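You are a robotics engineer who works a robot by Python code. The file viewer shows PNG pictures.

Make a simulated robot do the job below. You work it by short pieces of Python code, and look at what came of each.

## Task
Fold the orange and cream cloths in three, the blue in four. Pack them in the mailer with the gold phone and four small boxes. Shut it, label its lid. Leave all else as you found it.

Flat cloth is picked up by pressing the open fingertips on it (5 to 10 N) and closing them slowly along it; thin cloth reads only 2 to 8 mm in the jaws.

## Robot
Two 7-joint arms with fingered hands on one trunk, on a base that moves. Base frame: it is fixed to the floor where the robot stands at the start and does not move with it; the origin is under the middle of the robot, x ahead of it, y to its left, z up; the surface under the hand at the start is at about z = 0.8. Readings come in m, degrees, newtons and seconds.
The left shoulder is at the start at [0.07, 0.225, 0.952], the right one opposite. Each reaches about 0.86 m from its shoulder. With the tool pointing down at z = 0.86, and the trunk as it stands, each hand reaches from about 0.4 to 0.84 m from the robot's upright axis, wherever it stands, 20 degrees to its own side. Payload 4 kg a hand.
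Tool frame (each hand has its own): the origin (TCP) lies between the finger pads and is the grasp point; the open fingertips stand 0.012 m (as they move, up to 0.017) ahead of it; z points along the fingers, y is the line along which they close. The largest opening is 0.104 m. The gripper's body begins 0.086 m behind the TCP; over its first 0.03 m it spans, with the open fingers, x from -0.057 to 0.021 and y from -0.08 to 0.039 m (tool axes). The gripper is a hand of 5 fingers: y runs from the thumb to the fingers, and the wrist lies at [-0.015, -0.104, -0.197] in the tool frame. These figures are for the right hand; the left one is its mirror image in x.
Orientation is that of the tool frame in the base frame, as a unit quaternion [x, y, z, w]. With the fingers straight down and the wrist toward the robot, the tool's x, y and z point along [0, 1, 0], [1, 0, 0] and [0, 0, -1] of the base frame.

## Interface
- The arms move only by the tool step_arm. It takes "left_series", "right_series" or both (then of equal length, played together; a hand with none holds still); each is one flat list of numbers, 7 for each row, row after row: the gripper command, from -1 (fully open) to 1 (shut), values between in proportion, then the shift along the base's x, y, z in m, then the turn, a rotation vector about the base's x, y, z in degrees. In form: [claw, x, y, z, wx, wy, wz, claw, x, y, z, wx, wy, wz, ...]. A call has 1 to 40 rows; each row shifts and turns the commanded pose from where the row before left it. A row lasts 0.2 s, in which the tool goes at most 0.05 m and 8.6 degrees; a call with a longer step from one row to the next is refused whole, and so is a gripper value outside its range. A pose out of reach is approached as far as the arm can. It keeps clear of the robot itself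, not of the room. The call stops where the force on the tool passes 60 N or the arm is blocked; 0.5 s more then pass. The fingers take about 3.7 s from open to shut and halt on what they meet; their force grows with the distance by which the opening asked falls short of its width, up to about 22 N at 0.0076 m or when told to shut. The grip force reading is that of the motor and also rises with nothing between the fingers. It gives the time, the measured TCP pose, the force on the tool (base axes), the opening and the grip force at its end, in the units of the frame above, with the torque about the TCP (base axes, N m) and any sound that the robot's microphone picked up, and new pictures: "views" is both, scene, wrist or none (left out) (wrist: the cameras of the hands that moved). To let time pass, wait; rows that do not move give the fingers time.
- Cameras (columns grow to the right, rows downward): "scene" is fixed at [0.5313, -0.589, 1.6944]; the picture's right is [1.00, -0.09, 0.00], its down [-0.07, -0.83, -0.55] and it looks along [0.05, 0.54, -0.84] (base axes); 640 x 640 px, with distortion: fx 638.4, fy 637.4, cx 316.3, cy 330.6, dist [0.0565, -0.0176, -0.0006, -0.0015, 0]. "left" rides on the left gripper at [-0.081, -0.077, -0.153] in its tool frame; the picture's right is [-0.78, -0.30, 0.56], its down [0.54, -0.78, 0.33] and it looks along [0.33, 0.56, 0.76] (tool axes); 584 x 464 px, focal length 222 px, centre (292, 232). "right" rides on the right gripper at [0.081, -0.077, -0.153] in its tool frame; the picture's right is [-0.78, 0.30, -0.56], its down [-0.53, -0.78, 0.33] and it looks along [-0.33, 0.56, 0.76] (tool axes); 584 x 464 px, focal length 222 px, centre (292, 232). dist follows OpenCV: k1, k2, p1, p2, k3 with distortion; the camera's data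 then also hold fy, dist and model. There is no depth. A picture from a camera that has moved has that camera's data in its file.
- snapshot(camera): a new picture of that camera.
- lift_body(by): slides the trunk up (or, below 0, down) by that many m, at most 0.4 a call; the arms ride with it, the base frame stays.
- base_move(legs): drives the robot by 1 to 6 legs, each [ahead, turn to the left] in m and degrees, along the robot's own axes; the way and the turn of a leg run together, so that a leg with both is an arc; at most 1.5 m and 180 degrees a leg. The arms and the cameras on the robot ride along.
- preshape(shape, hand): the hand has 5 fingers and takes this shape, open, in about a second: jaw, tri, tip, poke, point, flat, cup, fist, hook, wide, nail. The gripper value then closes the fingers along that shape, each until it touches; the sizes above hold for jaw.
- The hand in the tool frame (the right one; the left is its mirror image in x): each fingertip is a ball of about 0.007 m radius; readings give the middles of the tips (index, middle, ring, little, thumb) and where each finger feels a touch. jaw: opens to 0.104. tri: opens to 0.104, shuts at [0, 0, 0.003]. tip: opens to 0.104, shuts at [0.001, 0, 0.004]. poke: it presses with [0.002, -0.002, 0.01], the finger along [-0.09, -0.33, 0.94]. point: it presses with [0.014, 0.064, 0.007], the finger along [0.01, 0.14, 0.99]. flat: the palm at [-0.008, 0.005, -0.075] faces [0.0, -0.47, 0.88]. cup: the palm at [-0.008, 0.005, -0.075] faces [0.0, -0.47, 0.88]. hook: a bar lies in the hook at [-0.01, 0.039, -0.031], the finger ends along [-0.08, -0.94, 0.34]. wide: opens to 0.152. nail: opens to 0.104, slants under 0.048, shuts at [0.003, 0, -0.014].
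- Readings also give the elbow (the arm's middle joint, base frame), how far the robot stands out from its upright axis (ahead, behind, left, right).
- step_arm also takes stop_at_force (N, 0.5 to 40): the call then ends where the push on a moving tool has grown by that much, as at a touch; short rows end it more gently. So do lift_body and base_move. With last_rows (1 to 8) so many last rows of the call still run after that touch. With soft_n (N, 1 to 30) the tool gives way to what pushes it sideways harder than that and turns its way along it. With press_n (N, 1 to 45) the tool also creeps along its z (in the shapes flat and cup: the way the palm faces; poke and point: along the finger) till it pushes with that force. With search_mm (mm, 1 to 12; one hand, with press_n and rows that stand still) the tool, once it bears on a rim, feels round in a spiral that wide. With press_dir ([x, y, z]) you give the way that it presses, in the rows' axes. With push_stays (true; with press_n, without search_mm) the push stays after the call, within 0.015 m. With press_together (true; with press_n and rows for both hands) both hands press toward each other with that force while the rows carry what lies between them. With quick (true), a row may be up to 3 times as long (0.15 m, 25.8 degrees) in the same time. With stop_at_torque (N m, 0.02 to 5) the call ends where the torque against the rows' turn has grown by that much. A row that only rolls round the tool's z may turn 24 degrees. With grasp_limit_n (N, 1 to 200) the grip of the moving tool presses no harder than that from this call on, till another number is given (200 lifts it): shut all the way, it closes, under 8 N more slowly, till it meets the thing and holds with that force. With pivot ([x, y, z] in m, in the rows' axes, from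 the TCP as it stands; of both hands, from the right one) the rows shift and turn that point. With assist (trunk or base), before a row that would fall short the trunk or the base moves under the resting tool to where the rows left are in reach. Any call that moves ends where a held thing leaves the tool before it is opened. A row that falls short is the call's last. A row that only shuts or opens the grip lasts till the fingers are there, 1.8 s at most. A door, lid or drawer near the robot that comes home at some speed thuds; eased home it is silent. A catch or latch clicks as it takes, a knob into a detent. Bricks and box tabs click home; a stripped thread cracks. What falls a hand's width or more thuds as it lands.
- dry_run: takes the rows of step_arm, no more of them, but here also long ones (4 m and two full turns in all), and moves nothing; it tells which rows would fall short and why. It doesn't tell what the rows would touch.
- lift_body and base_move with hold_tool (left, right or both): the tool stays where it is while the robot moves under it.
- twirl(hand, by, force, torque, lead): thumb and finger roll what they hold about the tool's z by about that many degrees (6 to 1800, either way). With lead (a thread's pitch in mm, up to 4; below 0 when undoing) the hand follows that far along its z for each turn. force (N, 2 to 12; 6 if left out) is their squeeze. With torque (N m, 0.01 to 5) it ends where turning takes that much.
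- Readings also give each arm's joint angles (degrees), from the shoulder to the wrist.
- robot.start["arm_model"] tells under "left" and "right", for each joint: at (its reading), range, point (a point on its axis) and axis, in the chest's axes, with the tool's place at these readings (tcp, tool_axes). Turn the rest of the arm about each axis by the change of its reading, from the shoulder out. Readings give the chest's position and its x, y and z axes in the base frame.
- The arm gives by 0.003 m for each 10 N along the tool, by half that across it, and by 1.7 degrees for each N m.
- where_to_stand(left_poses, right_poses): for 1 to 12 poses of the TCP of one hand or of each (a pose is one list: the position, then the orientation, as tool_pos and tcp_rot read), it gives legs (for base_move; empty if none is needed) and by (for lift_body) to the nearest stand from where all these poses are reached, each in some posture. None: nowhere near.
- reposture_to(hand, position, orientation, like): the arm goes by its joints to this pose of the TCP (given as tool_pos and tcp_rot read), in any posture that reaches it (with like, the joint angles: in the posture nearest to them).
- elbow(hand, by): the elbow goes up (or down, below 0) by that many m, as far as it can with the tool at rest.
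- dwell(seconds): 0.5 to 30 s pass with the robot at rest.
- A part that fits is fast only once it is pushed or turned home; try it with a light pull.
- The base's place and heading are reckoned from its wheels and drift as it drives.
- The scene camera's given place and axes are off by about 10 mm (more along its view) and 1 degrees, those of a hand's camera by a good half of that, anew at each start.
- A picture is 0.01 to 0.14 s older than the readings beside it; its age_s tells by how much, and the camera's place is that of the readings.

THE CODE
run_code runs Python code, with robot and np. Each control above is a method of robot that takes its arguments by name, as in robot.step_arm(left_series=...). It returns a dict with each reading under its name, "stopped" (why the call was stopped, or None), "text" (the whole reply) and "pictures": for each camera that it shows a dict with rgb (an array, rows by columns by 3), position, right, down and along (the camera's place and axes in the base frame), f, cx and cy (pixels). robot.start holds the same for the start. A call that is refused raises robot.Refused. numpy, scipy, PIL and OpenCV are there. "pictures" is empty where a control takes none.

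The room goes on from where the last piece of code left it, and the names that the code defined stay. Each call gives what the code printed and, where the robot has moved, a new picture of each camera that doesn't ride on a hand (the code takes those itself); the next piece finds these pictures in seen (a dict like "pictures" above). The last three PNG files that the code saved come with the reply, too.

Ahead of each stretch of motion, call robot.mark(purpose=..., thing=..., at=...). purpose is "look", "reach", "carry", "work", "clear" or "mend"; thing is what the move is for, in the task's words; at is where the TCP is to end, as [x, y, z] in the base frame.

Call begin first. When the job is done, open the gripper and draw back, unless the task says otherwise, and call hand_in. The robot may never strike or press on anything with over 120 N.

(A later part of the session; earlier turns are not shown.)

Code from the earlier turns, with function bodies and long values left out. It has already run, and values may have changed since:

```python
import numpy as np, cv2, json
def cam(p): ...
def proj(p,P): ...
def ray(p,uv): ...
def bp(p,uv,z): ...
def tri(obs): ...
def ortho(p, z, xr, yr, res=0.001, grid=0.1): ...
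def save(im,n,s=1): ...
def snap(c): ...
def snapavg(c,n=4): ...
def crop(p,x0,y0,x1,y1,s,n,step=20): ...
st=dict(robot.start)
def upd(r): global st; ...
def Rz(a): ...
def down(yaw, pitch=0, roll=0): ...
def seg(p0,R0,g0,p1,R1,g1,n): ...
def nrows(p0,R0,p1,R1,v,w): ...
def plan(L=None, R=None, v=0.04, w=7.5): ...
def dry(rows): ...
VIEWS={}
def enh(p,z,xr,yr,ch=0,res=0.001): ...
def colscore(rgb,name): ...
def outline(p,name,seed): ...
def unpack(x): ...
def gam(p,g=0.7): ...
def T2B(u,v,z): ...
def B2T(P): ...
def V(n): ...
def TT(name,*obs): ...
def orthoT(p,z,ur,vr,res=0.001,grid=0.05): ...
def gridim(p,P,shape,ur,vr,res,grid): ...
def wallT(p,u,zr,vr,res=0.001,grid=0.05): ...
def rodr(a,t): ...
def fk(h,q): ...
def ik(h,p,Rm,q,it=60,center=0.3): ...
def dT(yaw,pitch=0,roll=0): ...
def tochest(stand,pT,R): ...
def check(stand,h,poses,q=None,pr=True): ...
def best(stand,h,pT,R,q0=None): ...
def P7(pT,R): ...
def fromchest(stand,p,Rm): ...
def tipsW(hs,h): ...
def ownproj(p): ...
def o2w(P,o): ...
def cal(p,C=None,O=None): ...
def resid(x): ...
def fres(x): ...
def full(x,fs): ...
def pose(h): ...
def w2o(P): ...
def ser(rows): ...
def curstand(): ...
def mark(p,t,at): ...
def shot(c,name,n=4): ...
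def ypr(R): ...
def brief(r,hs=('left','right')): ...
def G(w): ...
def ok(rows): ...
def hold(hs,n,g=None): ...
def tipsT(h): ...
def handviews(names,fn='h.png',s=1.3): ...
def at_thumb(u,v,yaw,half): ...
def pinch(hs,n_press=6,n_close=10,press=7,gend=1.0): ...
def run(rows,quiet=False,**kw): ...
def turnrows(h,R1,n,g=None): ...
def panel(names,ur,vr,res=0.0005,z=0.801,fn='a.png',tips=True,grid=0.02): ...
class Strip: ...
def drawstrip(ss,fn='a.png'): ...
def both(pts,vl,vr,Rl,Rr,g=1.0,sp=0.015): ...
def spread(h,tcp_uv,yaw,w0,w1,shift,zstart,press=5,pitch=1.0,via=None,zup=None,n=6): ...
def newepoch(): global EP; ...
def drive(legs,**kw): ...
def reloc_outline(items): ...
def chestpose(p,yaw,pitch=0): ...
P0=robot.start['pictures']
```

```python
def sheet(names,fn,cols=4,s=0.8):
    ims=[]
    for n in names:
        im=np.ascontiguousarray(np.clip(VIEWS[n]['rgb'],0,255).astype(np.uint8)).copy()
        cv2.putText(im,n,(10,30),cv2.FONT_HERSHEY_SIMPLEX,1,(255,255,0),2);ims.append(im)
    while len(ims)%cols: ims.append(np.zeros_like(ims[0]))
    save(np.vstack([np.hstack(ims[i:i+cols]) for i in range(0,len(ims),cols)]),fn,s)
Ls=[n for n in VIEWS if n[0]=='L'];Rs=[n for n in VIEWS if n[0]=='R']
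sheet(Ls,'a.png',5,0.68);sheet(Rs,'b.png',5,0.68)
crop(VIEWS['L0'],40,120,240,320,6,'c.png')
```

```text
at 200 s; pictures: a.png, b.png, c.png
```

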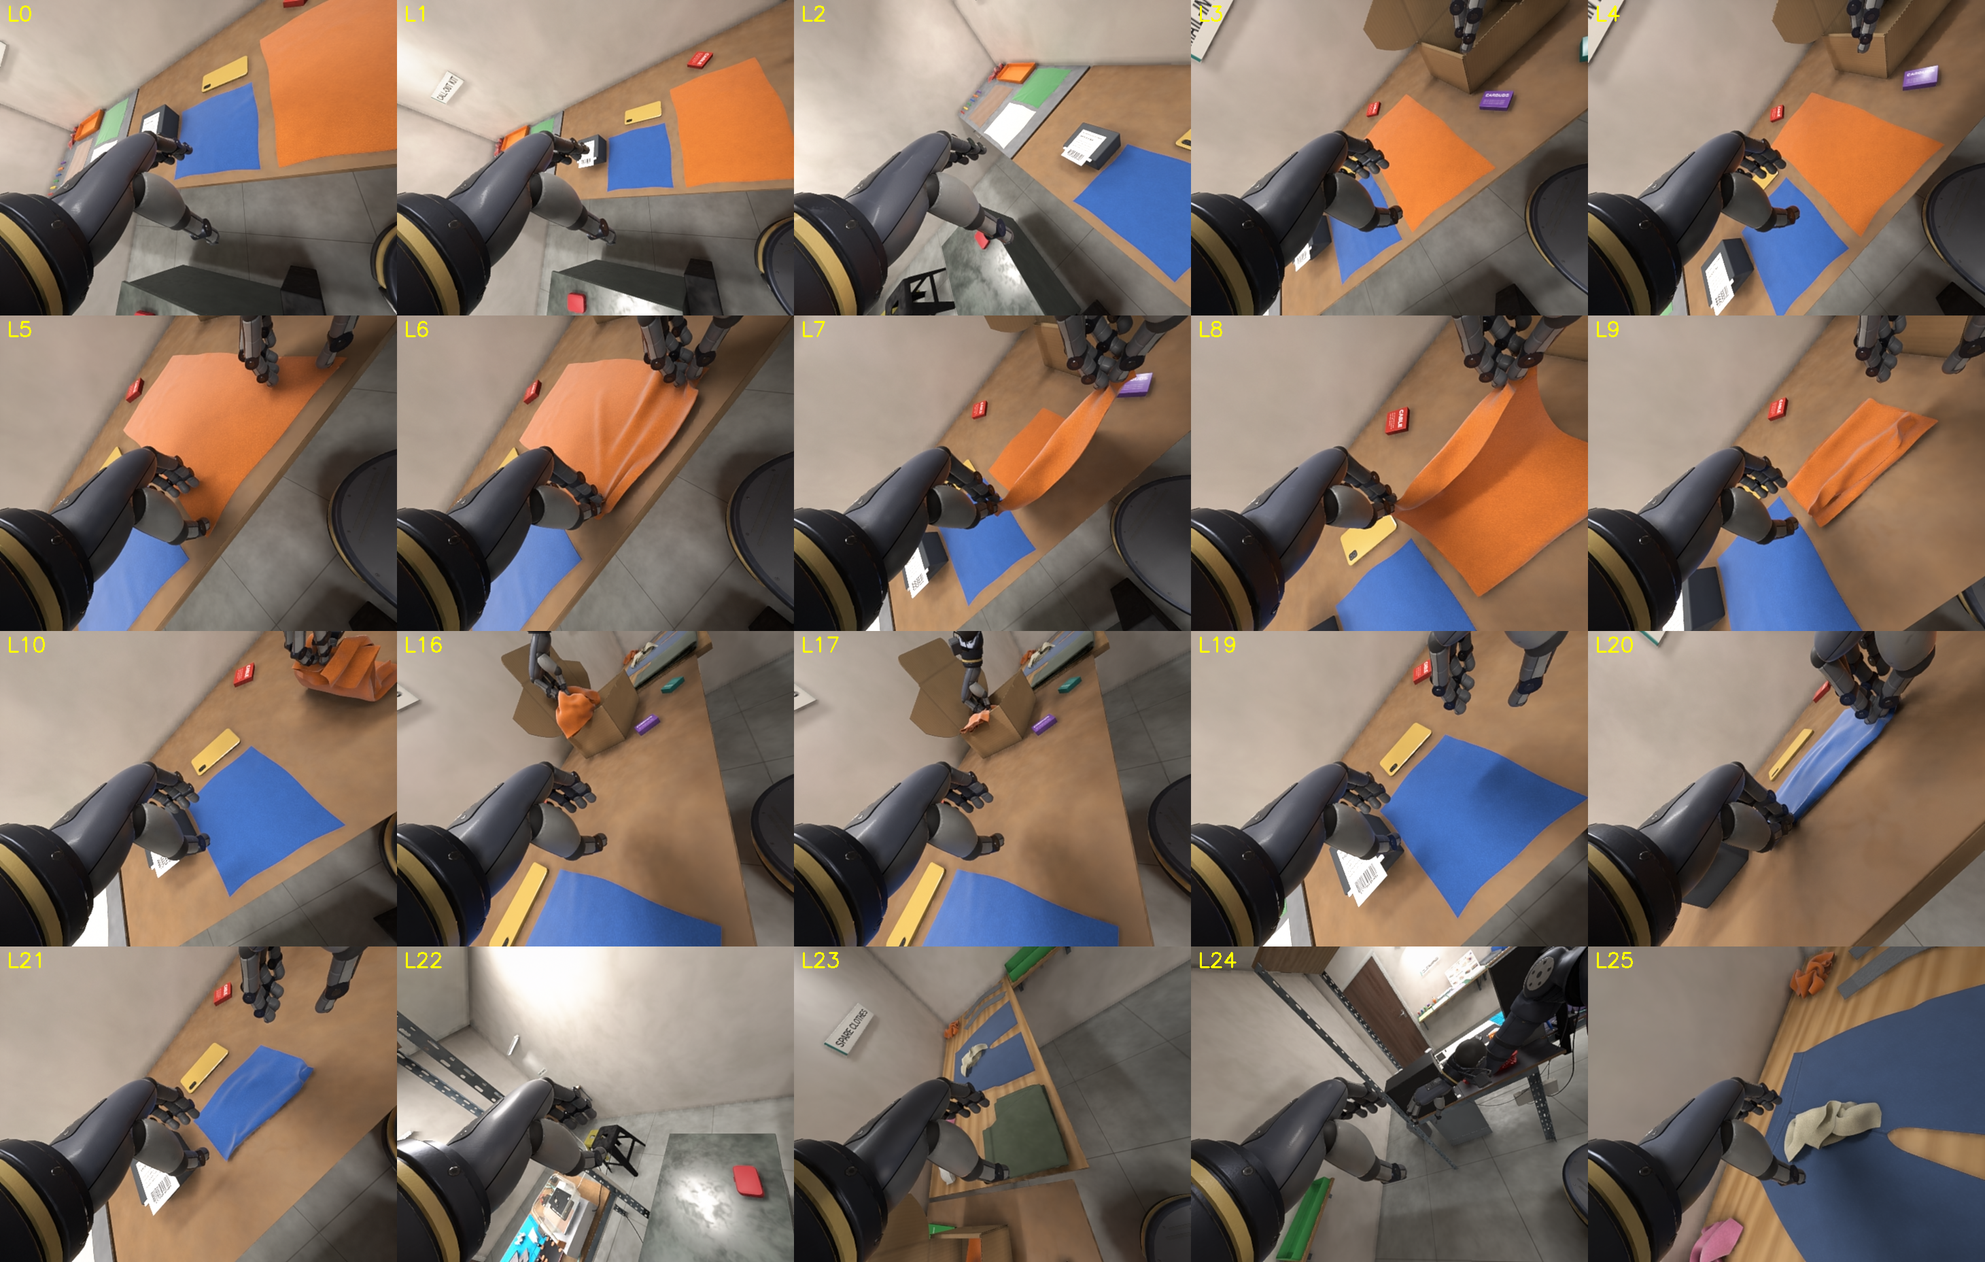

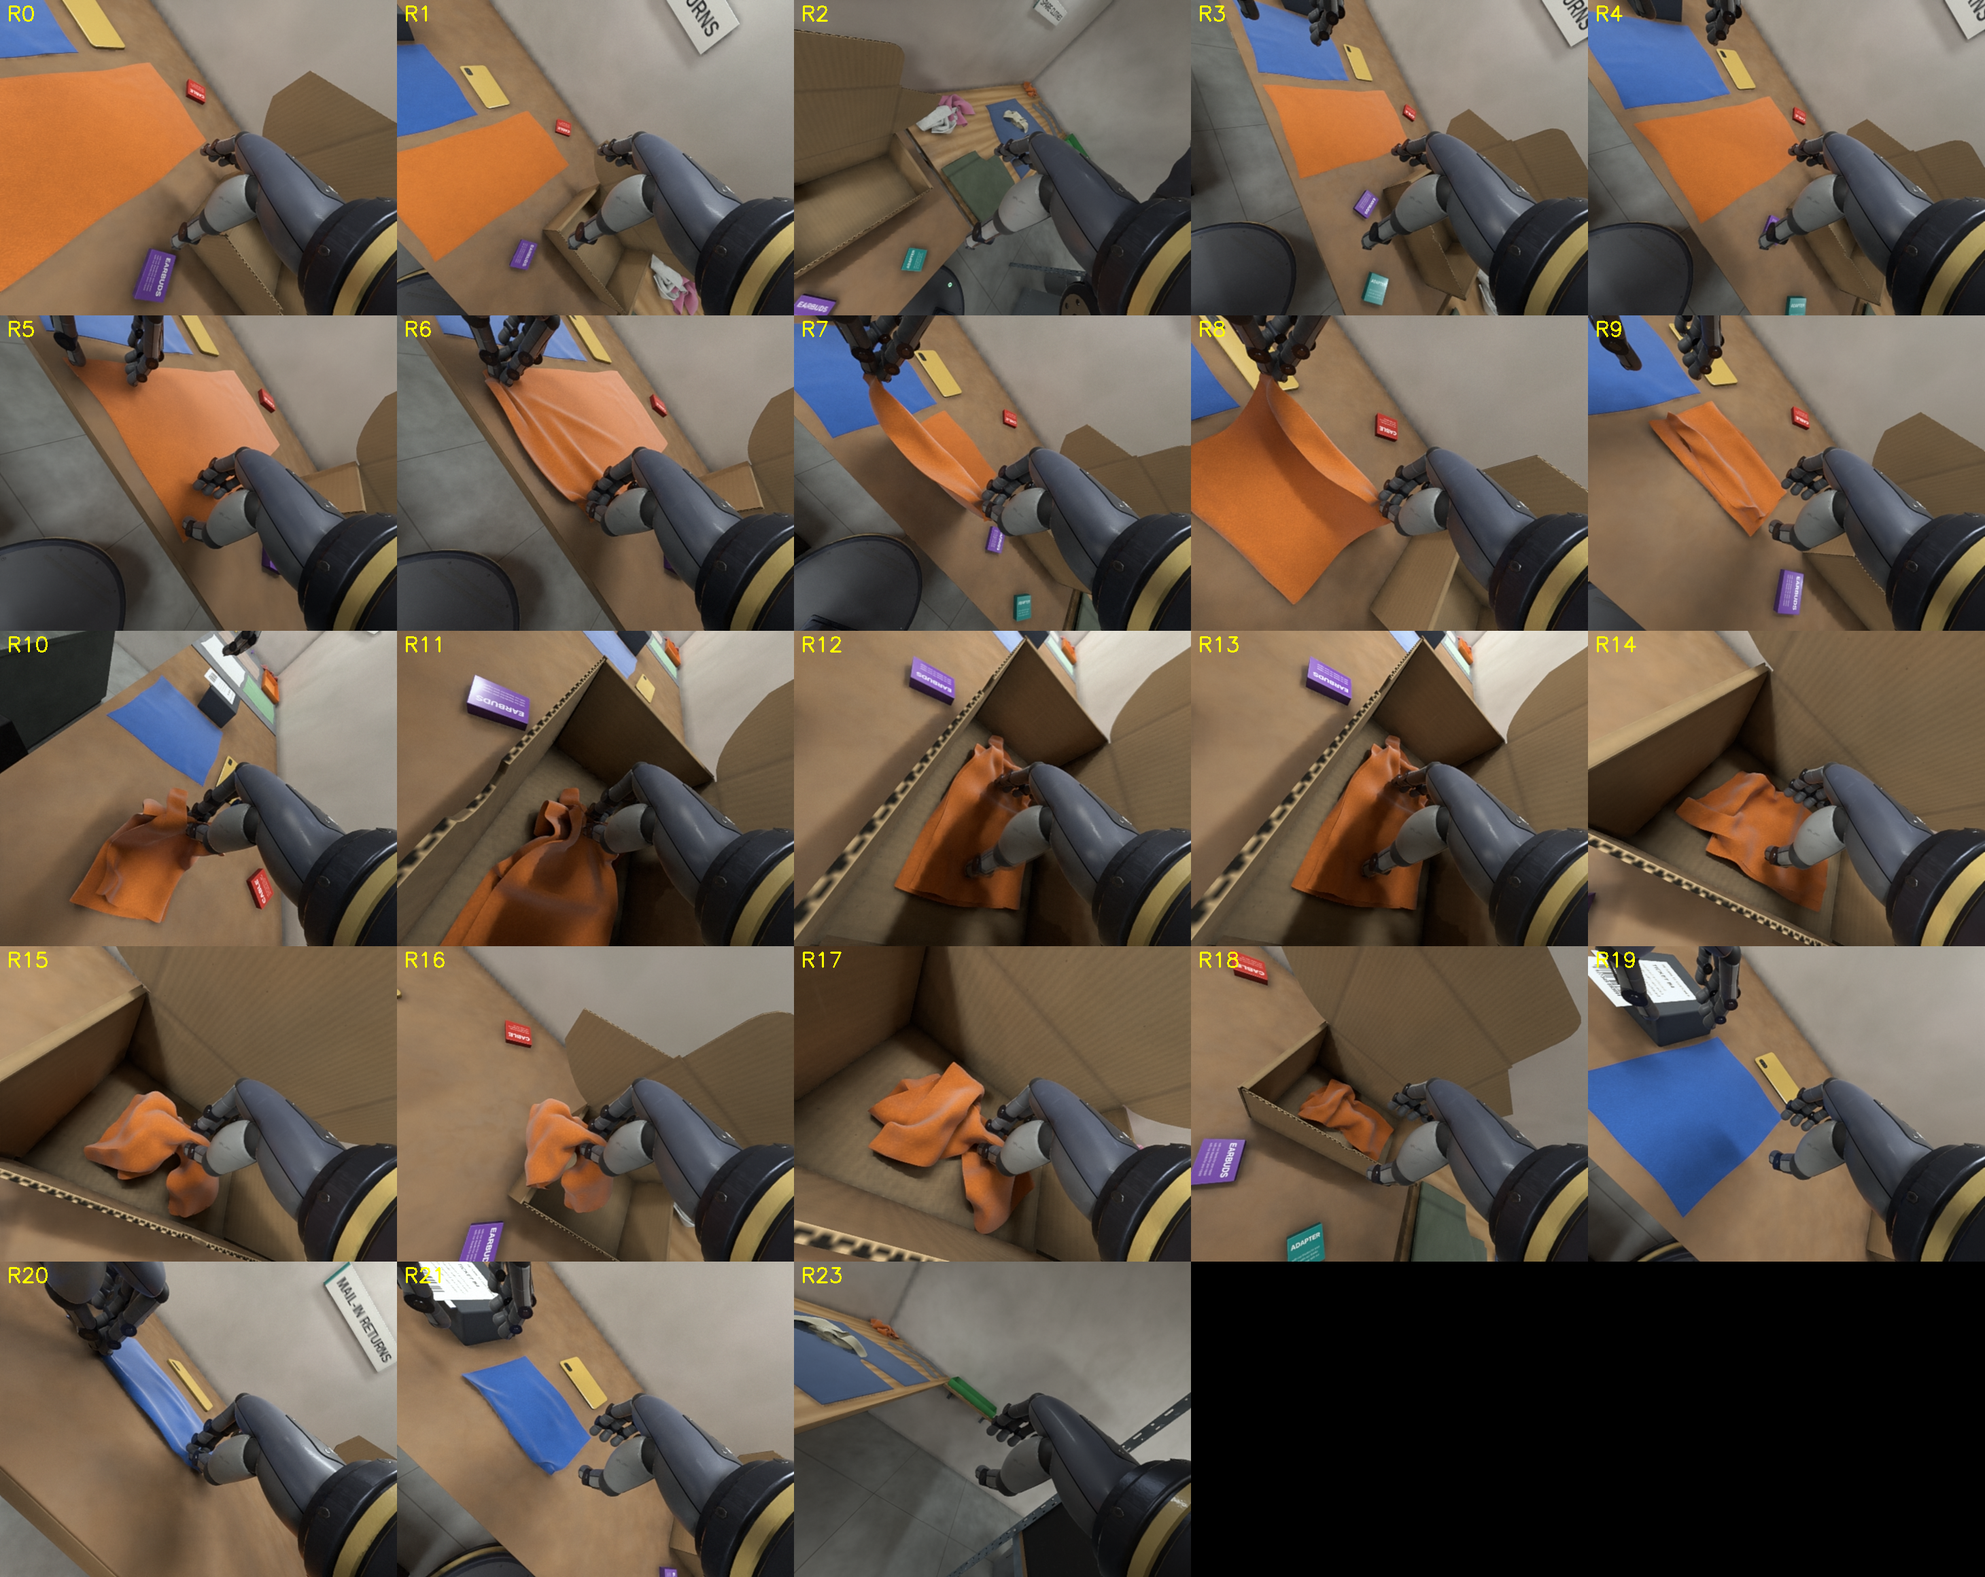

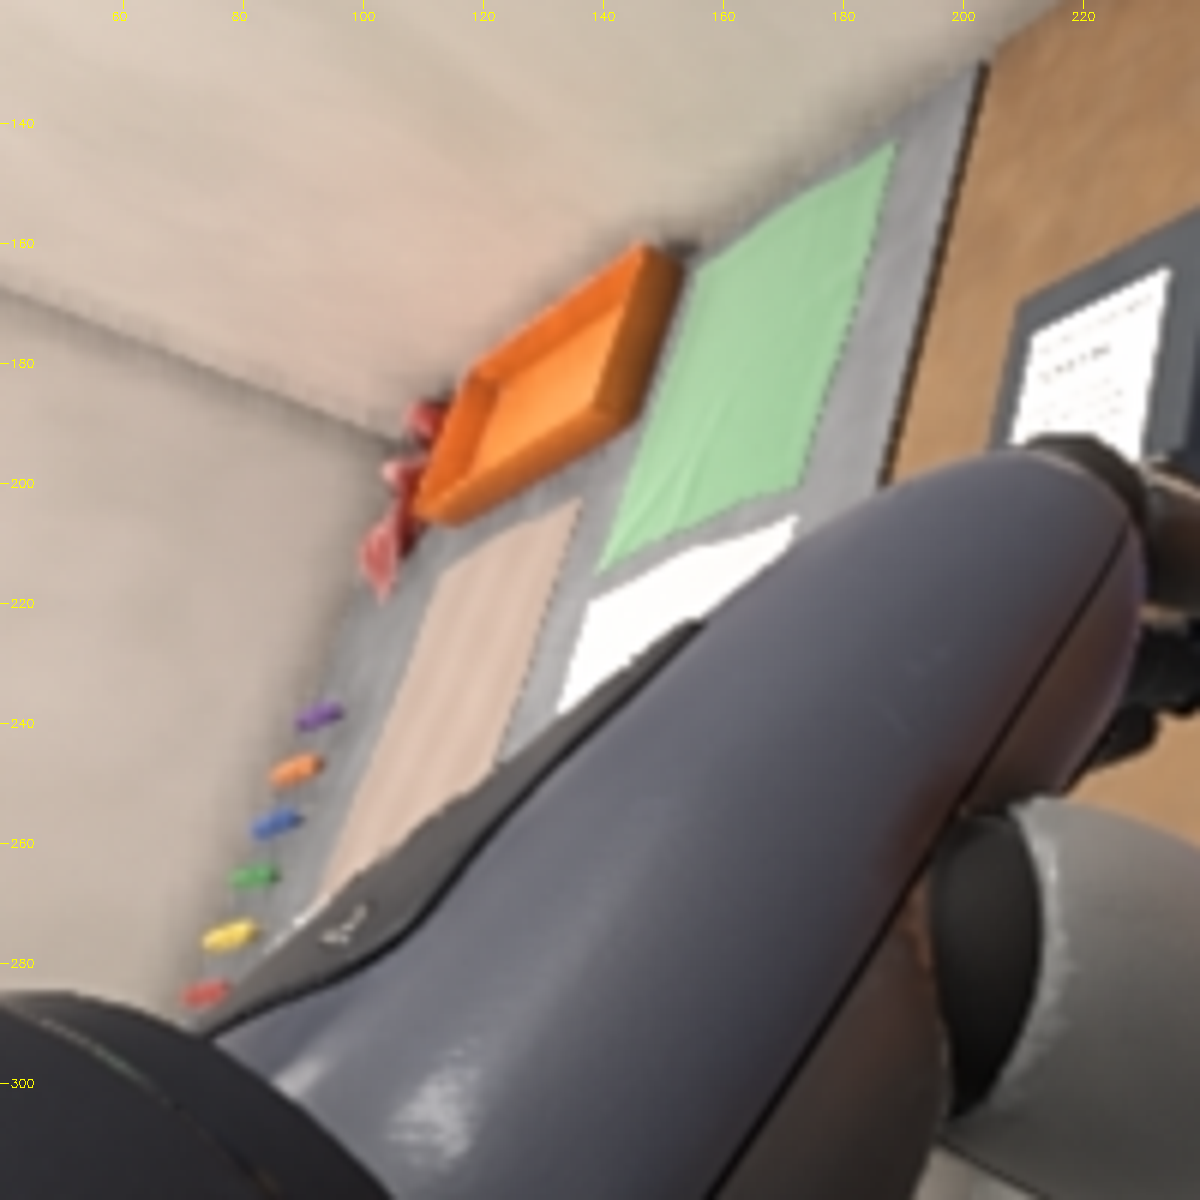

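```python
save(orthoT(V('L2'),0.803,(0.2,0.95),(1.0,1.9),0.001),'a.png',1.2)
crop(VIEWS['R2'],150,90,400,300,5,'b.png')
crop(VIEWS['c0'],270,200,450,340,7,'c.png')
```

```text
at 200 s; pictures: a.png, b.png, c.png
```

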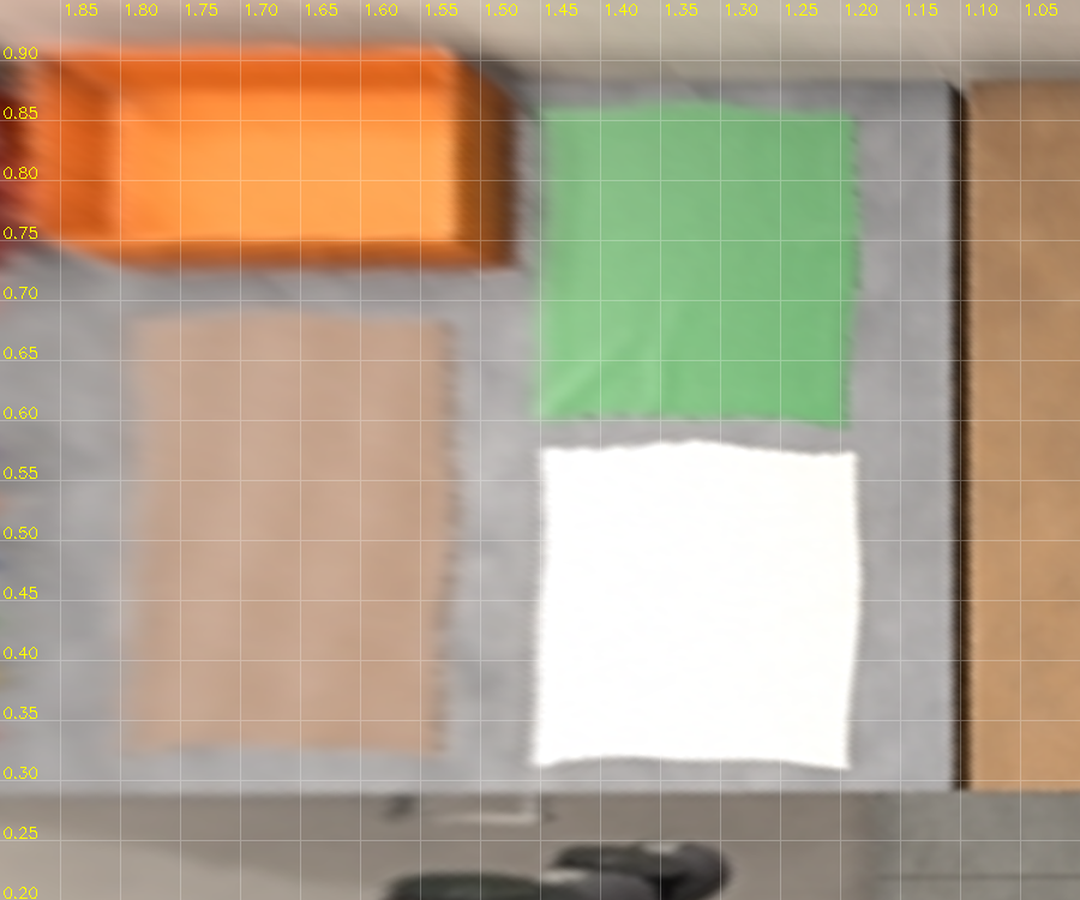

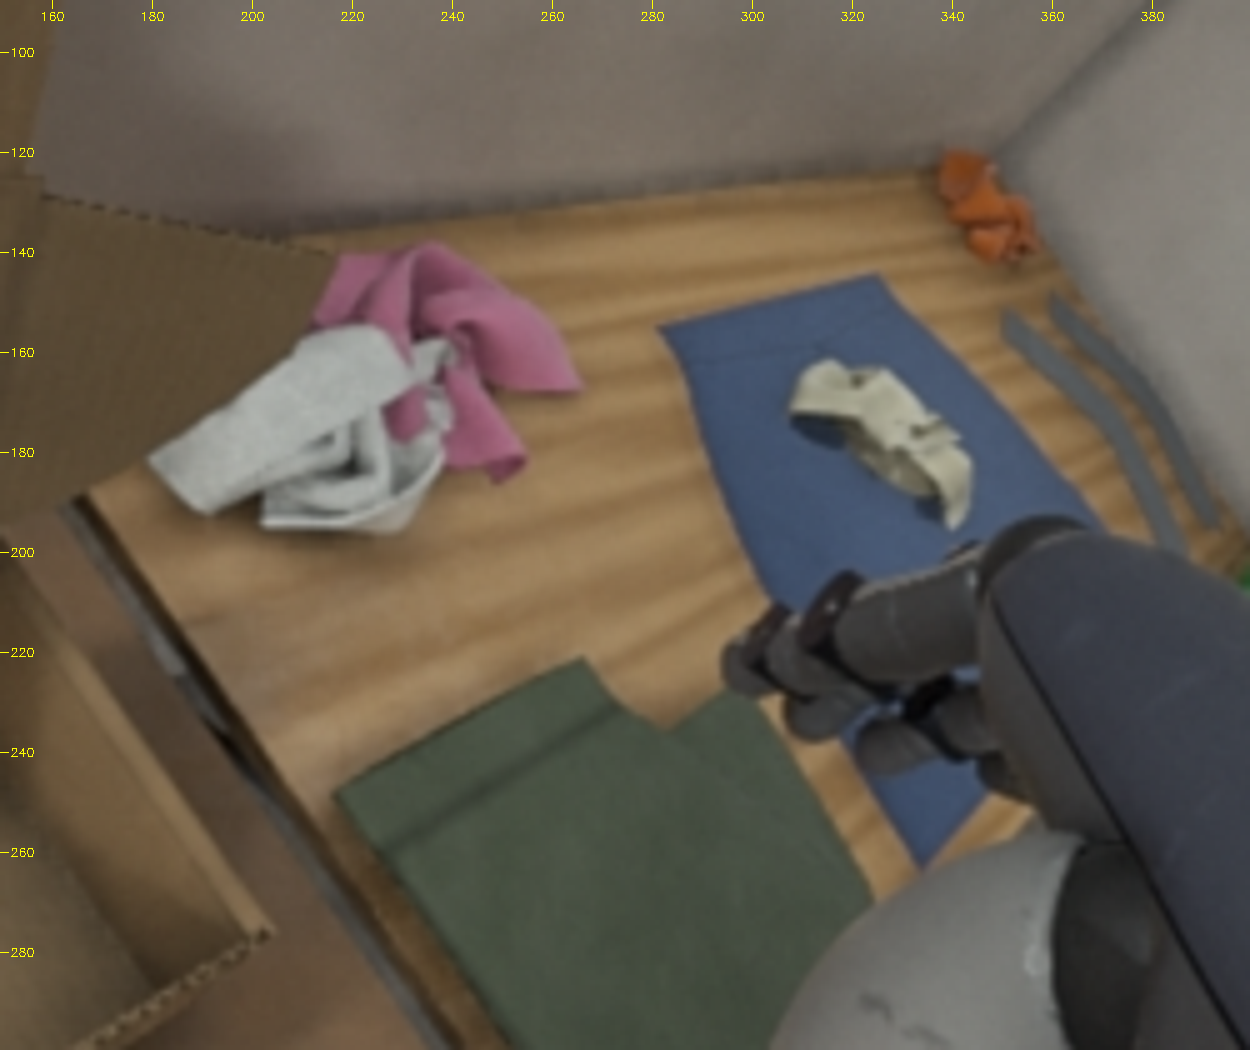

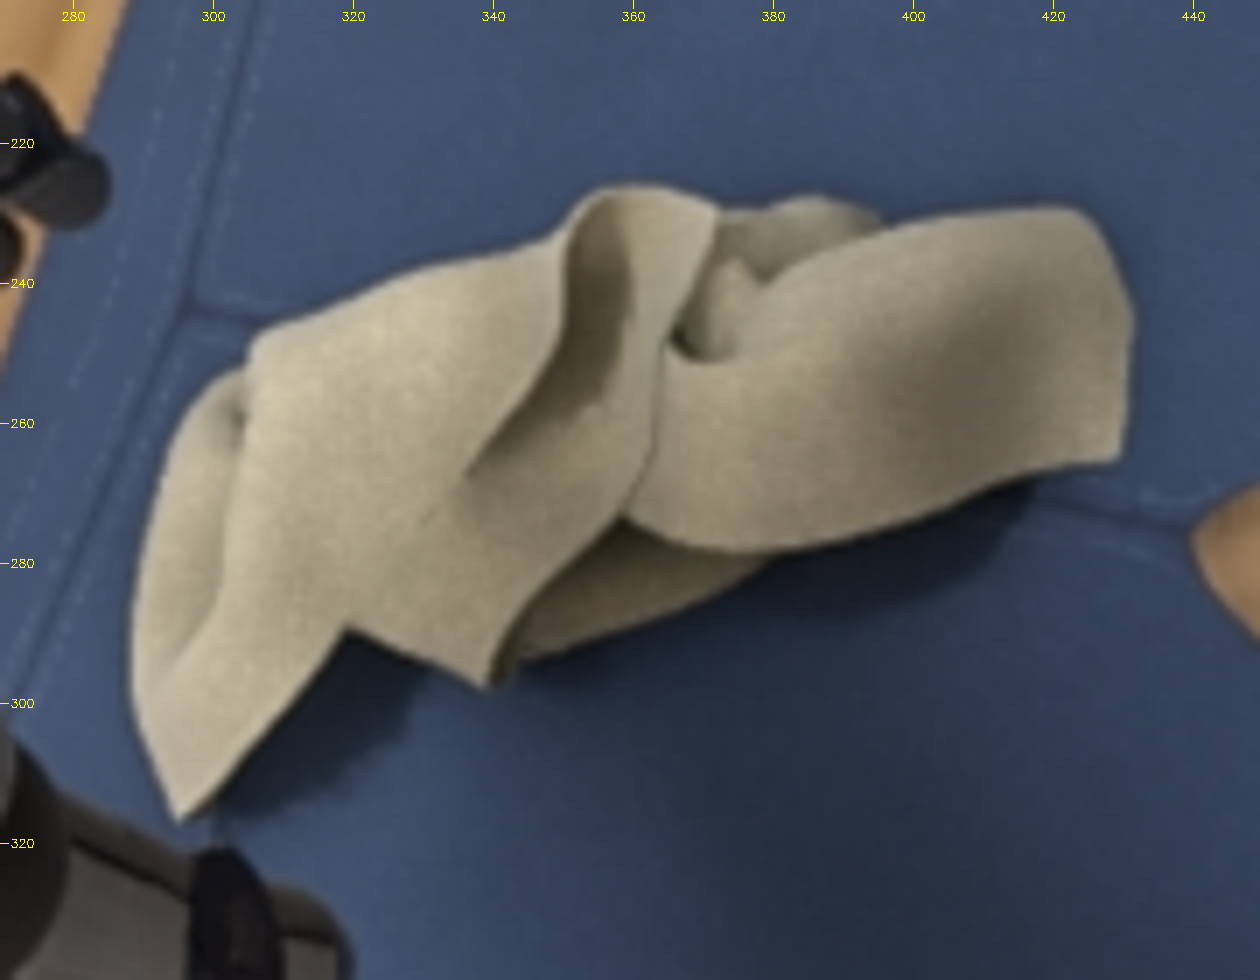

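```python
S=curstand();qL=np.radians(st['left_joint angles']);print(st['left_joint angles'])
for yaw in(-45,-30,-15,0):
    print(yaw);check(S,'left',[((0.686,-0.856,0.90),dT(yaw,1)),((0.686,-0.856,0.822),dT(yaw,1)),((0.62,-0.85,1.15),dT(yaw,1))],qL)
for yaw in(-30,-15):
    rows=plan(L=[(T2B(0.686,-0.856,0.89),dT(yaw,1),G(0.06)),(T2B(0.686,-0.856,0.822),None,None,0.015)],v=0.03);print(yaw,ok(rows))
```

```text
[65.8, 53.0, -52.5, 85.6, 42.6, -85.2, 55.1]
-45
left [ 0.686 -0.856  0.9  ] m 48 j6 q [ 56.  62. -54.  80.  45. -67.  52.] elb [ 0.61 -0.46  1.09] wr [ 0.62 -0.77  1.1 ] wr_c [ 0.52  0.46 -0.08]
left [ 0.686 -0.856  0.822] m 58 j6 q [ 50.  59. -57.  75.  41. -57.  55.] elb [ 0.6  -0.46  1.06] wr [ 0.62 -0.77  1.02] wr_c [ 0.52  0.46 -0.16]
left [ 0.62 -0.85  1.15] m 20 j6 q [ 97.  60. -69.  86.  59. -95.  51.] elb [ 0.61 -0.49  1.2 ] wr [ 0.55 -0.76  1.35] wr_c [0.5  0.4  0.17]
-30
left [ 0.686 -0.856  0.9  ] m 39 j6 q [ 59.  59. -57.  79.  39. -76.  67.] elb [ 0.6  -0.48  1.09] wr [ 0.6  -0.79  1.1 ] wr_c [ 0.54  0.43 -0.08]
left [ 0.686 -0.856  0.822] m 48 j6 q [ 53.  56. -61.  74.  36. -67.  72.] elb [ 0.59 -0.48  1.06] wr [ 0.6  -0.79  1.02] wr_c [ 0.54  0.43 -0.16]
left [ 0.62 -0.85  1.15] m 16 j6 q [105.  57. -81.  84.  59. -99.  66.] elb [ 0.6  -0.5   1.23] wr [ 0.53 -0.78  1.35] wr_c [0.52 0.37 0.17]
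-15
left [ 0.686 -0.856  0.9  ] m 30 j6 q [ 62.  55. -60.  76.  36. -85.  80.] elb [ 0.59 -0.5   1.09] wr [ 0.59 -0.81  1.1 ] wr_c [ 0.56  0.42 -0.08]
left [ 0.686 -0.856  0.822] m 39 j6 q [ 58.  52. -66.  70.  34. -76.  85.] elb [ 0.58 -0.51  1.07] wr [ 0.59 -0.81  1.02] wr_c [ 0.56  0.42 -0.16]
left [ 0.62 -0.85  1.15] m 13 j6 q [ 115.   53.  -97.   80.   64. -102.   82.] elb [ 0.58 -0.52  1.26] wr [ 0.52 -0.81  1.35] wr_c [0.54 0.35 0.17]
0
left [ 0.686 -0.856  0.9  ] m 22 j6 q [ 67.  50. -65.  69.  36. -93.  92.] elb [ 0.58 -0.53  1.09] wr [ 0.58 -0.84  1.1 ] wr_c [ 0.58  0.4  -0.08]
left [ 0.686 -0.856  0.822] m 31 j6 q [ 63.  48. -72.  63.  37. -84.  97.] elb [ 0.57 -0.54  1.07] wr [ 0.58 -0.84  1.02] wr_c [ 0.58  0.4  -0.16]
left [ 0.62 -0.85  1.15] m 11 j6 q [ 122.   46. -112.   74.   72. -104.   95.] elb [ 0.56 -0.53  1.3 ] wr [ 0.51 -0.83  1.35] wr_c [0.56 0.34 0.17]
-30 True
-15 True
at 200 s; pictures: scene
```

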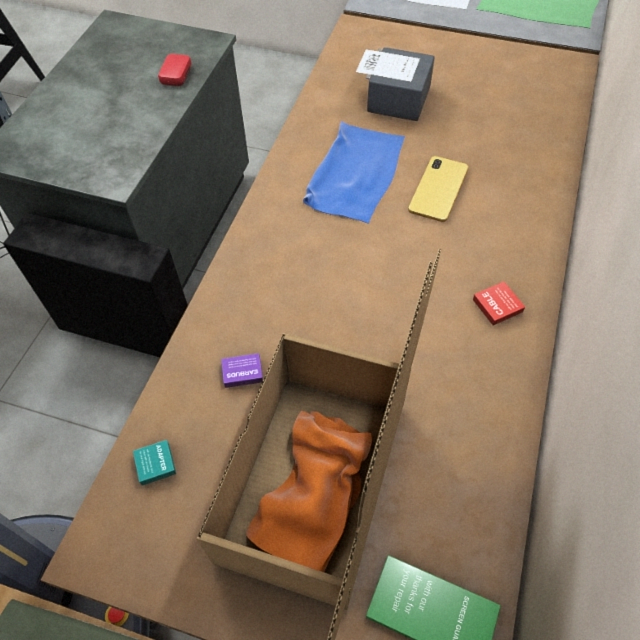

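```python
mark('reach','cream cloth',T2B(0.686,-0.856,0.822))
rows=plan(L=[(T2B(0.684,-0.856,0.875),dT(-15,1),G(0.064))],v=0.03)
run(rows);shot('left','c1');crop(VIEWS['c1'],200,130,520,400,4,'a.png');print(tipsT('left'))
```

```text
t 201.6 stopped: None
  left uvz [ 0.6848 -0.8558  0.8747] ypr [-14.7   1.   -0.1] F [-0.2 -0.7 -0.7] w 0.0652 gf 11.6 J [ 56  52 -53  74  31 -85  79] elb [ 0.58 -0.5   1.06]
  | stops so far: 1
[[ 0.7211 -0.871   0.8717]
 [ 0.7281 -0.856   0.8715]
 [ 0.7311 -0.8394  0.874 ]
 [ 0.736  -0.8247  0.8871]
 [ 0.6492 -0.8463  0.8717]]
at 202 s; pictures: scene, a.png
```

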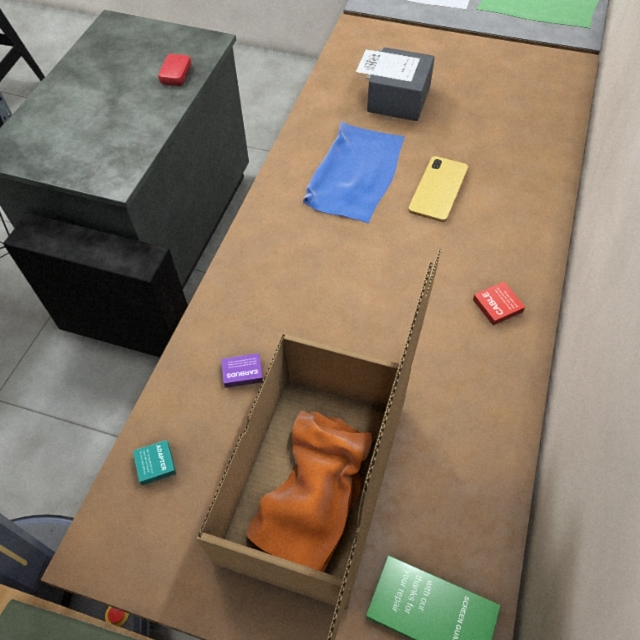

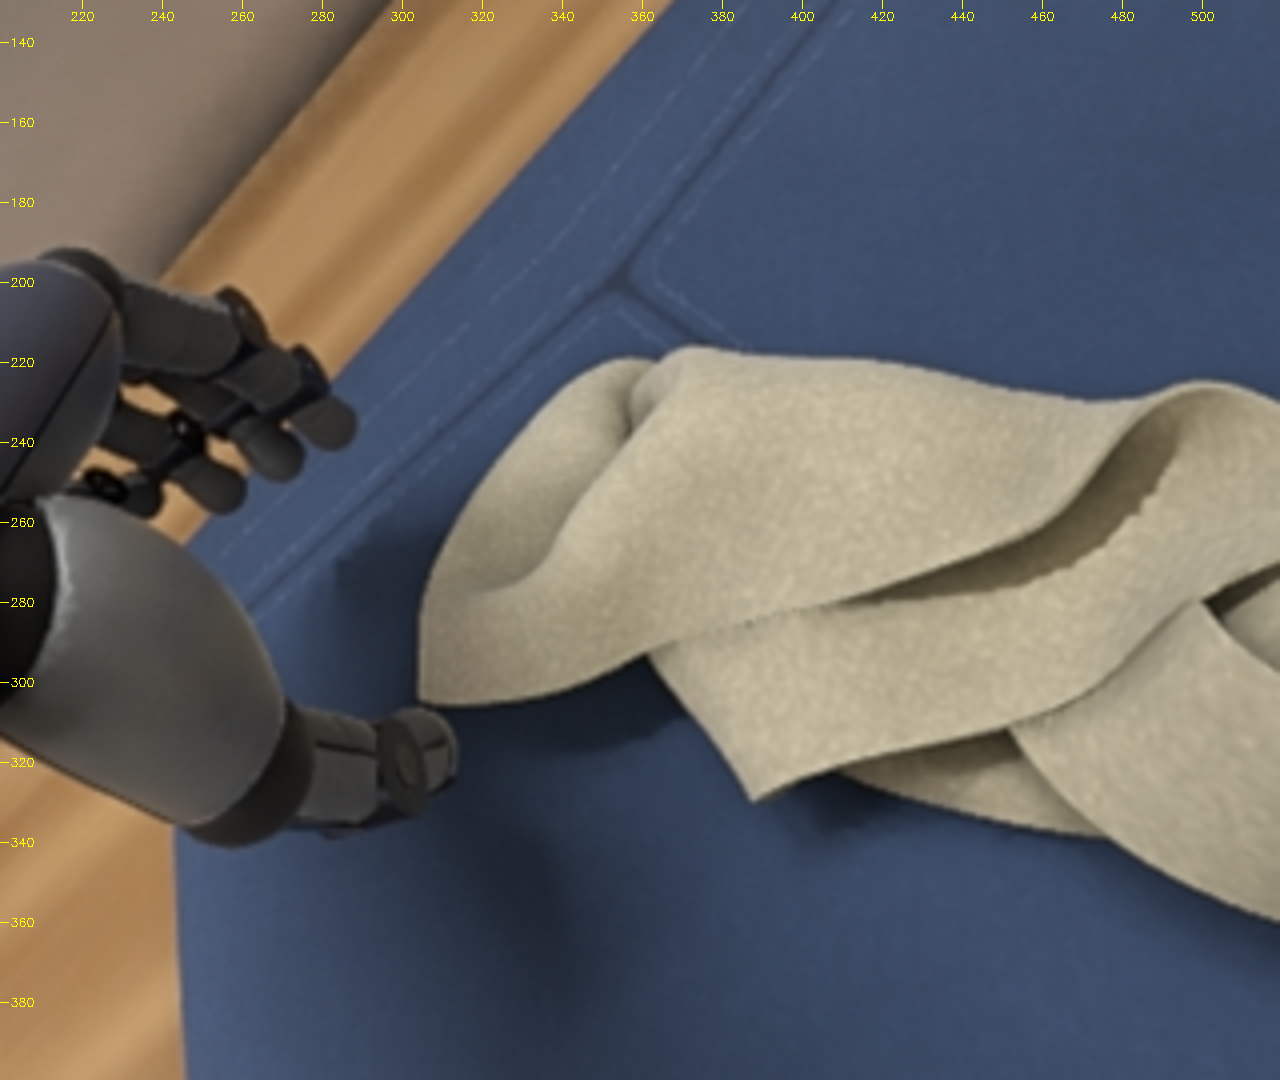

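```python
TT('corner1',('c0',(295,316.5)),('c1',(304.3,305)))
TT('corner2',('c0',(339,297.5)),('c1',(388,329.5)))
TT('overlap',('c0',(319,289)),('c1',(361.5,293)))
TT('dimple',('c0',(303.5,259)),('c1',(357,234)))
TT('seam',('c0',(296.5,243.5)),('c1',(355,199)))
TT('fold',('c0',(294,297)),('c1',(316,277)))
save(VIEWS['c1']['rgb'],'a.png',2)
save(orthoT(V('c1'),0.83,(0.55,0.8),(-1.02,-0.77),0.0003,0.02),'b.png',1)
```

```text
corner1 [ 0.6751 -0.8335  0.8235] [0.0002 0.0002]
corner2 [ 0.6088 -0.8866  0.8391] [0.0001 0.0001]
overlap [ 0.6417 -0.8882  0.8384] [0.001 0.001]
dimple [ 0.675  -0.9215  0.8538] [0.0001 0.0001]
seam [ 0.7325 -0.949   0.8089] [0.0006 0.0006]
fold [ 0.6909 -0.8599  0.8198] [0.0006 0.0006]
at 202 s; pictures: a.png, b.png
```

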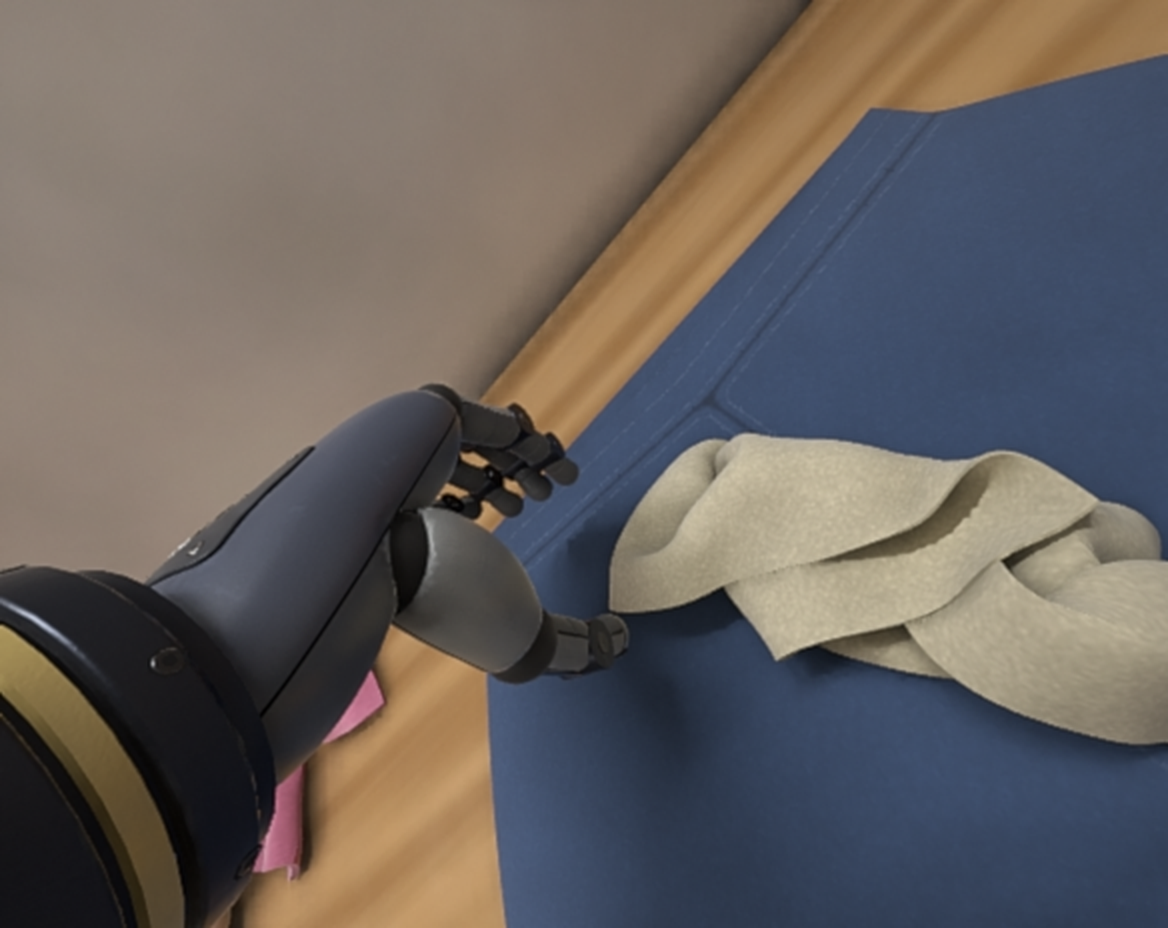

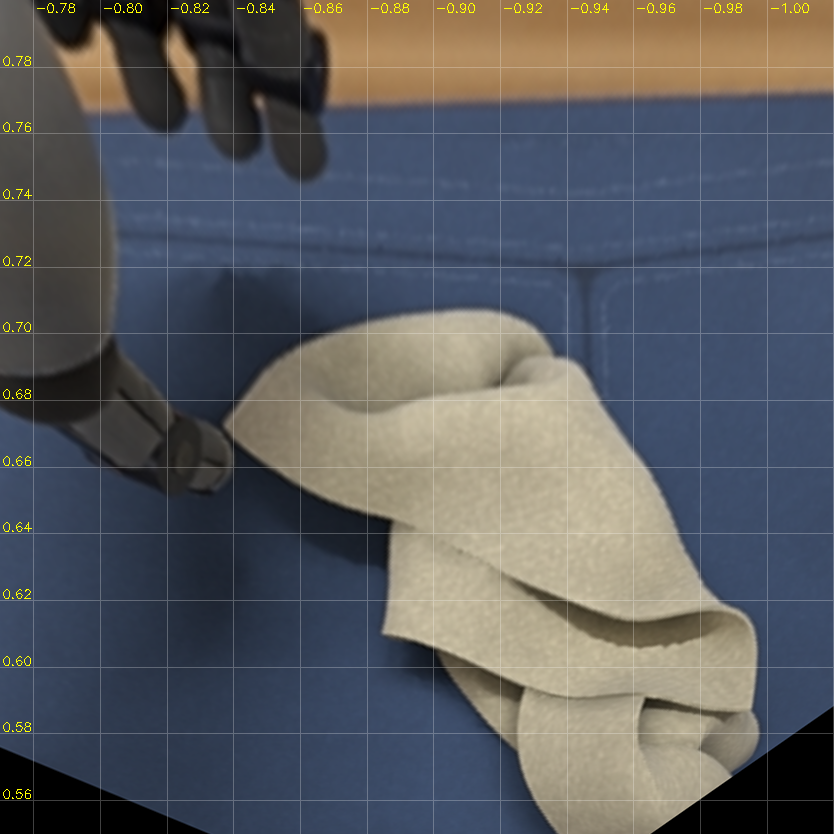

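```python
r=run(plan(L=[(T2B(0.679,-0.856,0.8265),None,None,0.012)]),stop_at_force=7)
if not r['stopped']:
    r=run(hold(['left'],2,1.0));print(r['text'][-900:])
shot('left','c2');save(VIEWS['c2']['rgb'],'a.png',2);print(tipsT('left'))
```

```text
t 203.9 stopped: None
  left uvz [ 0.6785 -0.8565  0.8275] ypr [-14.9   0.9  -0.2] F [-1.1 -0.7  0.3] w 0.0659 gf 0.0 J [ 53  51 -56  72  30 -80  82] elb [ 0.57 -0.5   1.05]
  | stops so far: 1
t 207.4 stopped: None
  left uvz [ 0.6785 -0.8564  0.8275] ypr [-14.9   0.9  -0.2] F [-1.  -0.8  0.2] w 0.0 gf 22.4 J [ 53  51 -56  72  30 -80  82] elb [ 0.57 -0.5   1.05]
  | left_mean force: [-1.25, -0.24, 0.2]
  | right_mean force: [-0.14, 1.93, -0.29]
  | stops so far: 1

left_elbow: [0.335, -0.691, 1.049]
right_tool_pos: [-0.3079, -0.8587, 1.0829]
right_tcp_rot: [0.95, -0.091, -0.029, 0.298]
right_ft_force: [-0.1, 1.9, -0.2]
right_mean force: [-0.14, 1.93, -0.29]
right_torque: [-0.2, 0.03, 0.07]
right_gripper_width: 0.0391
right_grip_force: 0.1
right_shape: jaw
right_fingertips: [[0.0061, 0.0268, 0.0045], [-0.0109, 0.0271, 0.0036], [-0.0275, 0.0268, -0.0007], [-0.0435, 0.0286, -0.0117], [0.0002, -0.0271, 0.0026]]
right_joint angles: [42.0, 24.0, -34.4, 134.7, 0.6, -97.2, 41.1]
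right_elbow: [-0.475, -0.568, 0.958]
left joints allow a turn about the tool's z of: [120.0, -60.0]
trunk travel left (down, up): [-0.669, 0.271]
robot x, y, heading: [-0.0801, -0.3542, -101.0]
stands out: [0.66, 0.27, 0.56, 0.42]
chest position: [-0.0775, -0.3527, 1.1738]
chest axes: [[-0.1894, -0.9819, -0.0002], [0.9819, -0.1894, -0.0001], [0.0001, -0.0002, 1.0]]
stops so far: 1
[[ 0.6789 -0.864   0.8235]
 [ 0.6839 -0.8475  0.823 ]
 [ 0.6858 -0.831   0.8271]
 [ 0.7291 -0.8254  0.8399]
 [ 0.6669 -0.8546  0.8231]]
at 207 s; pictures: scene, a.png
```

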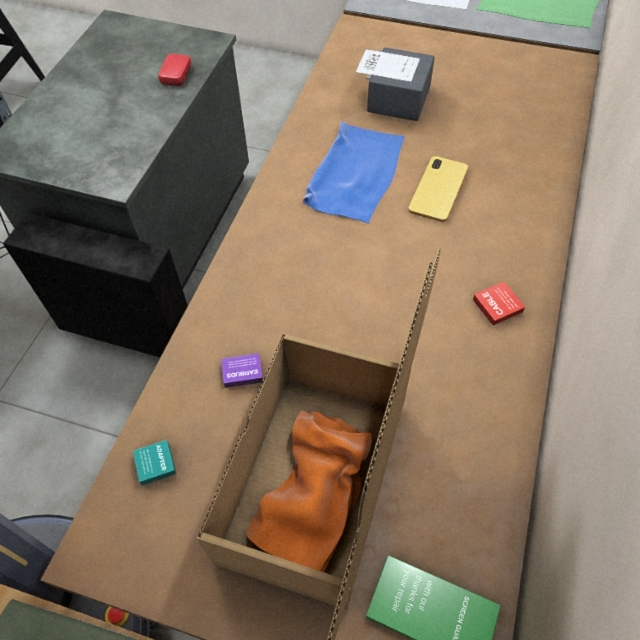

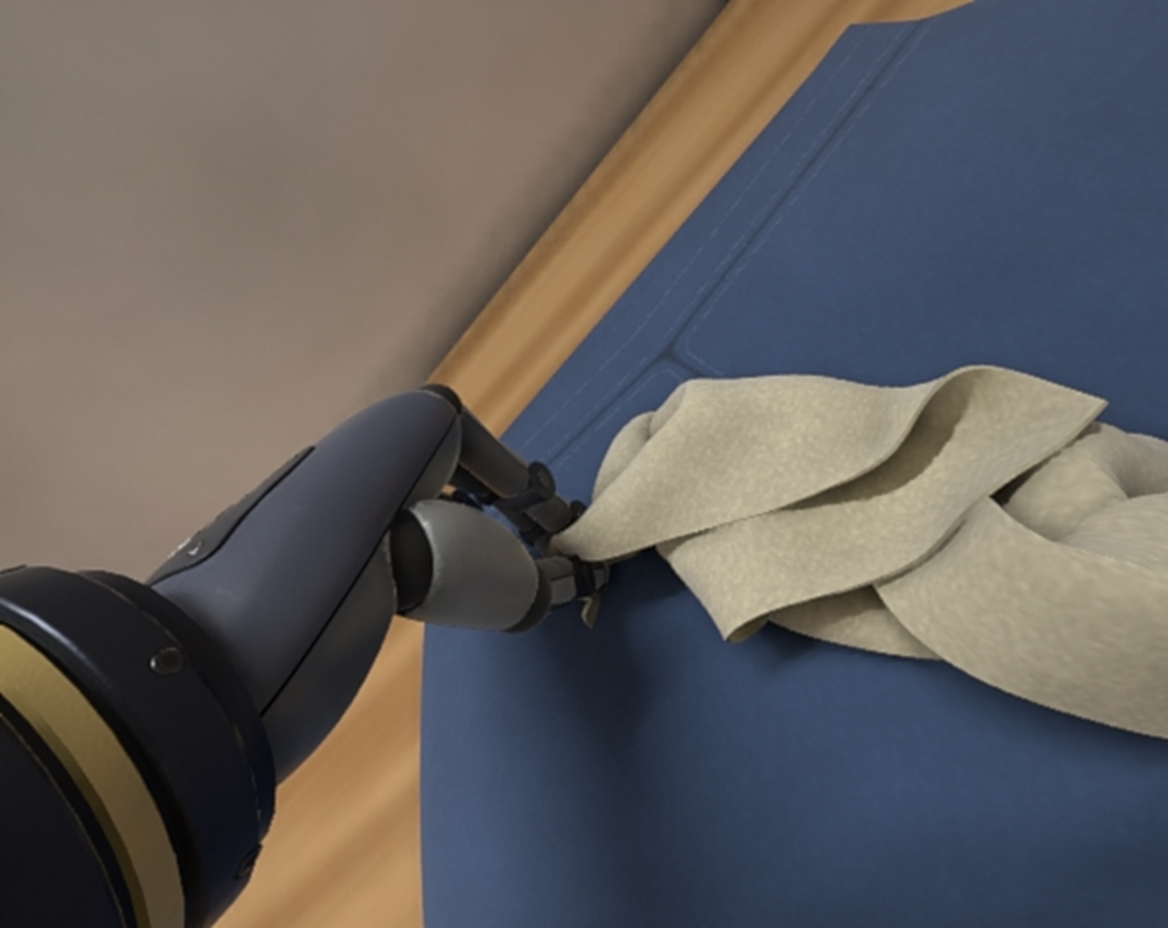

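```python
mark('carry','cream cloth',T2B(0.62,-0.88,1.15))
rows=plan(L=[(T2B(0.672,-0.868,0.88),None,1.0,0.015),(T2B(0.64,-0.90,1.0),dT(-30,1),1.0,0.025)])
run(rows);shot('left','c3');shot('right','c3r');handviews(['c3','c3r'],'a.png',1.6)
```

```text
t 210.0 stopped: None
  left uvz [ 0.6398 -0.8995  0.9997] ypr [-30.    0.9   0.1] F [ 0.1  0.5 -2.1] w 0.0 gf 21.9 J [ 70  50 -52  77  37 -92  62] elb [ 0.58 -0.54  1.11]
  | stops so far: 1
at 210 s; pictures: scene, a.png
```

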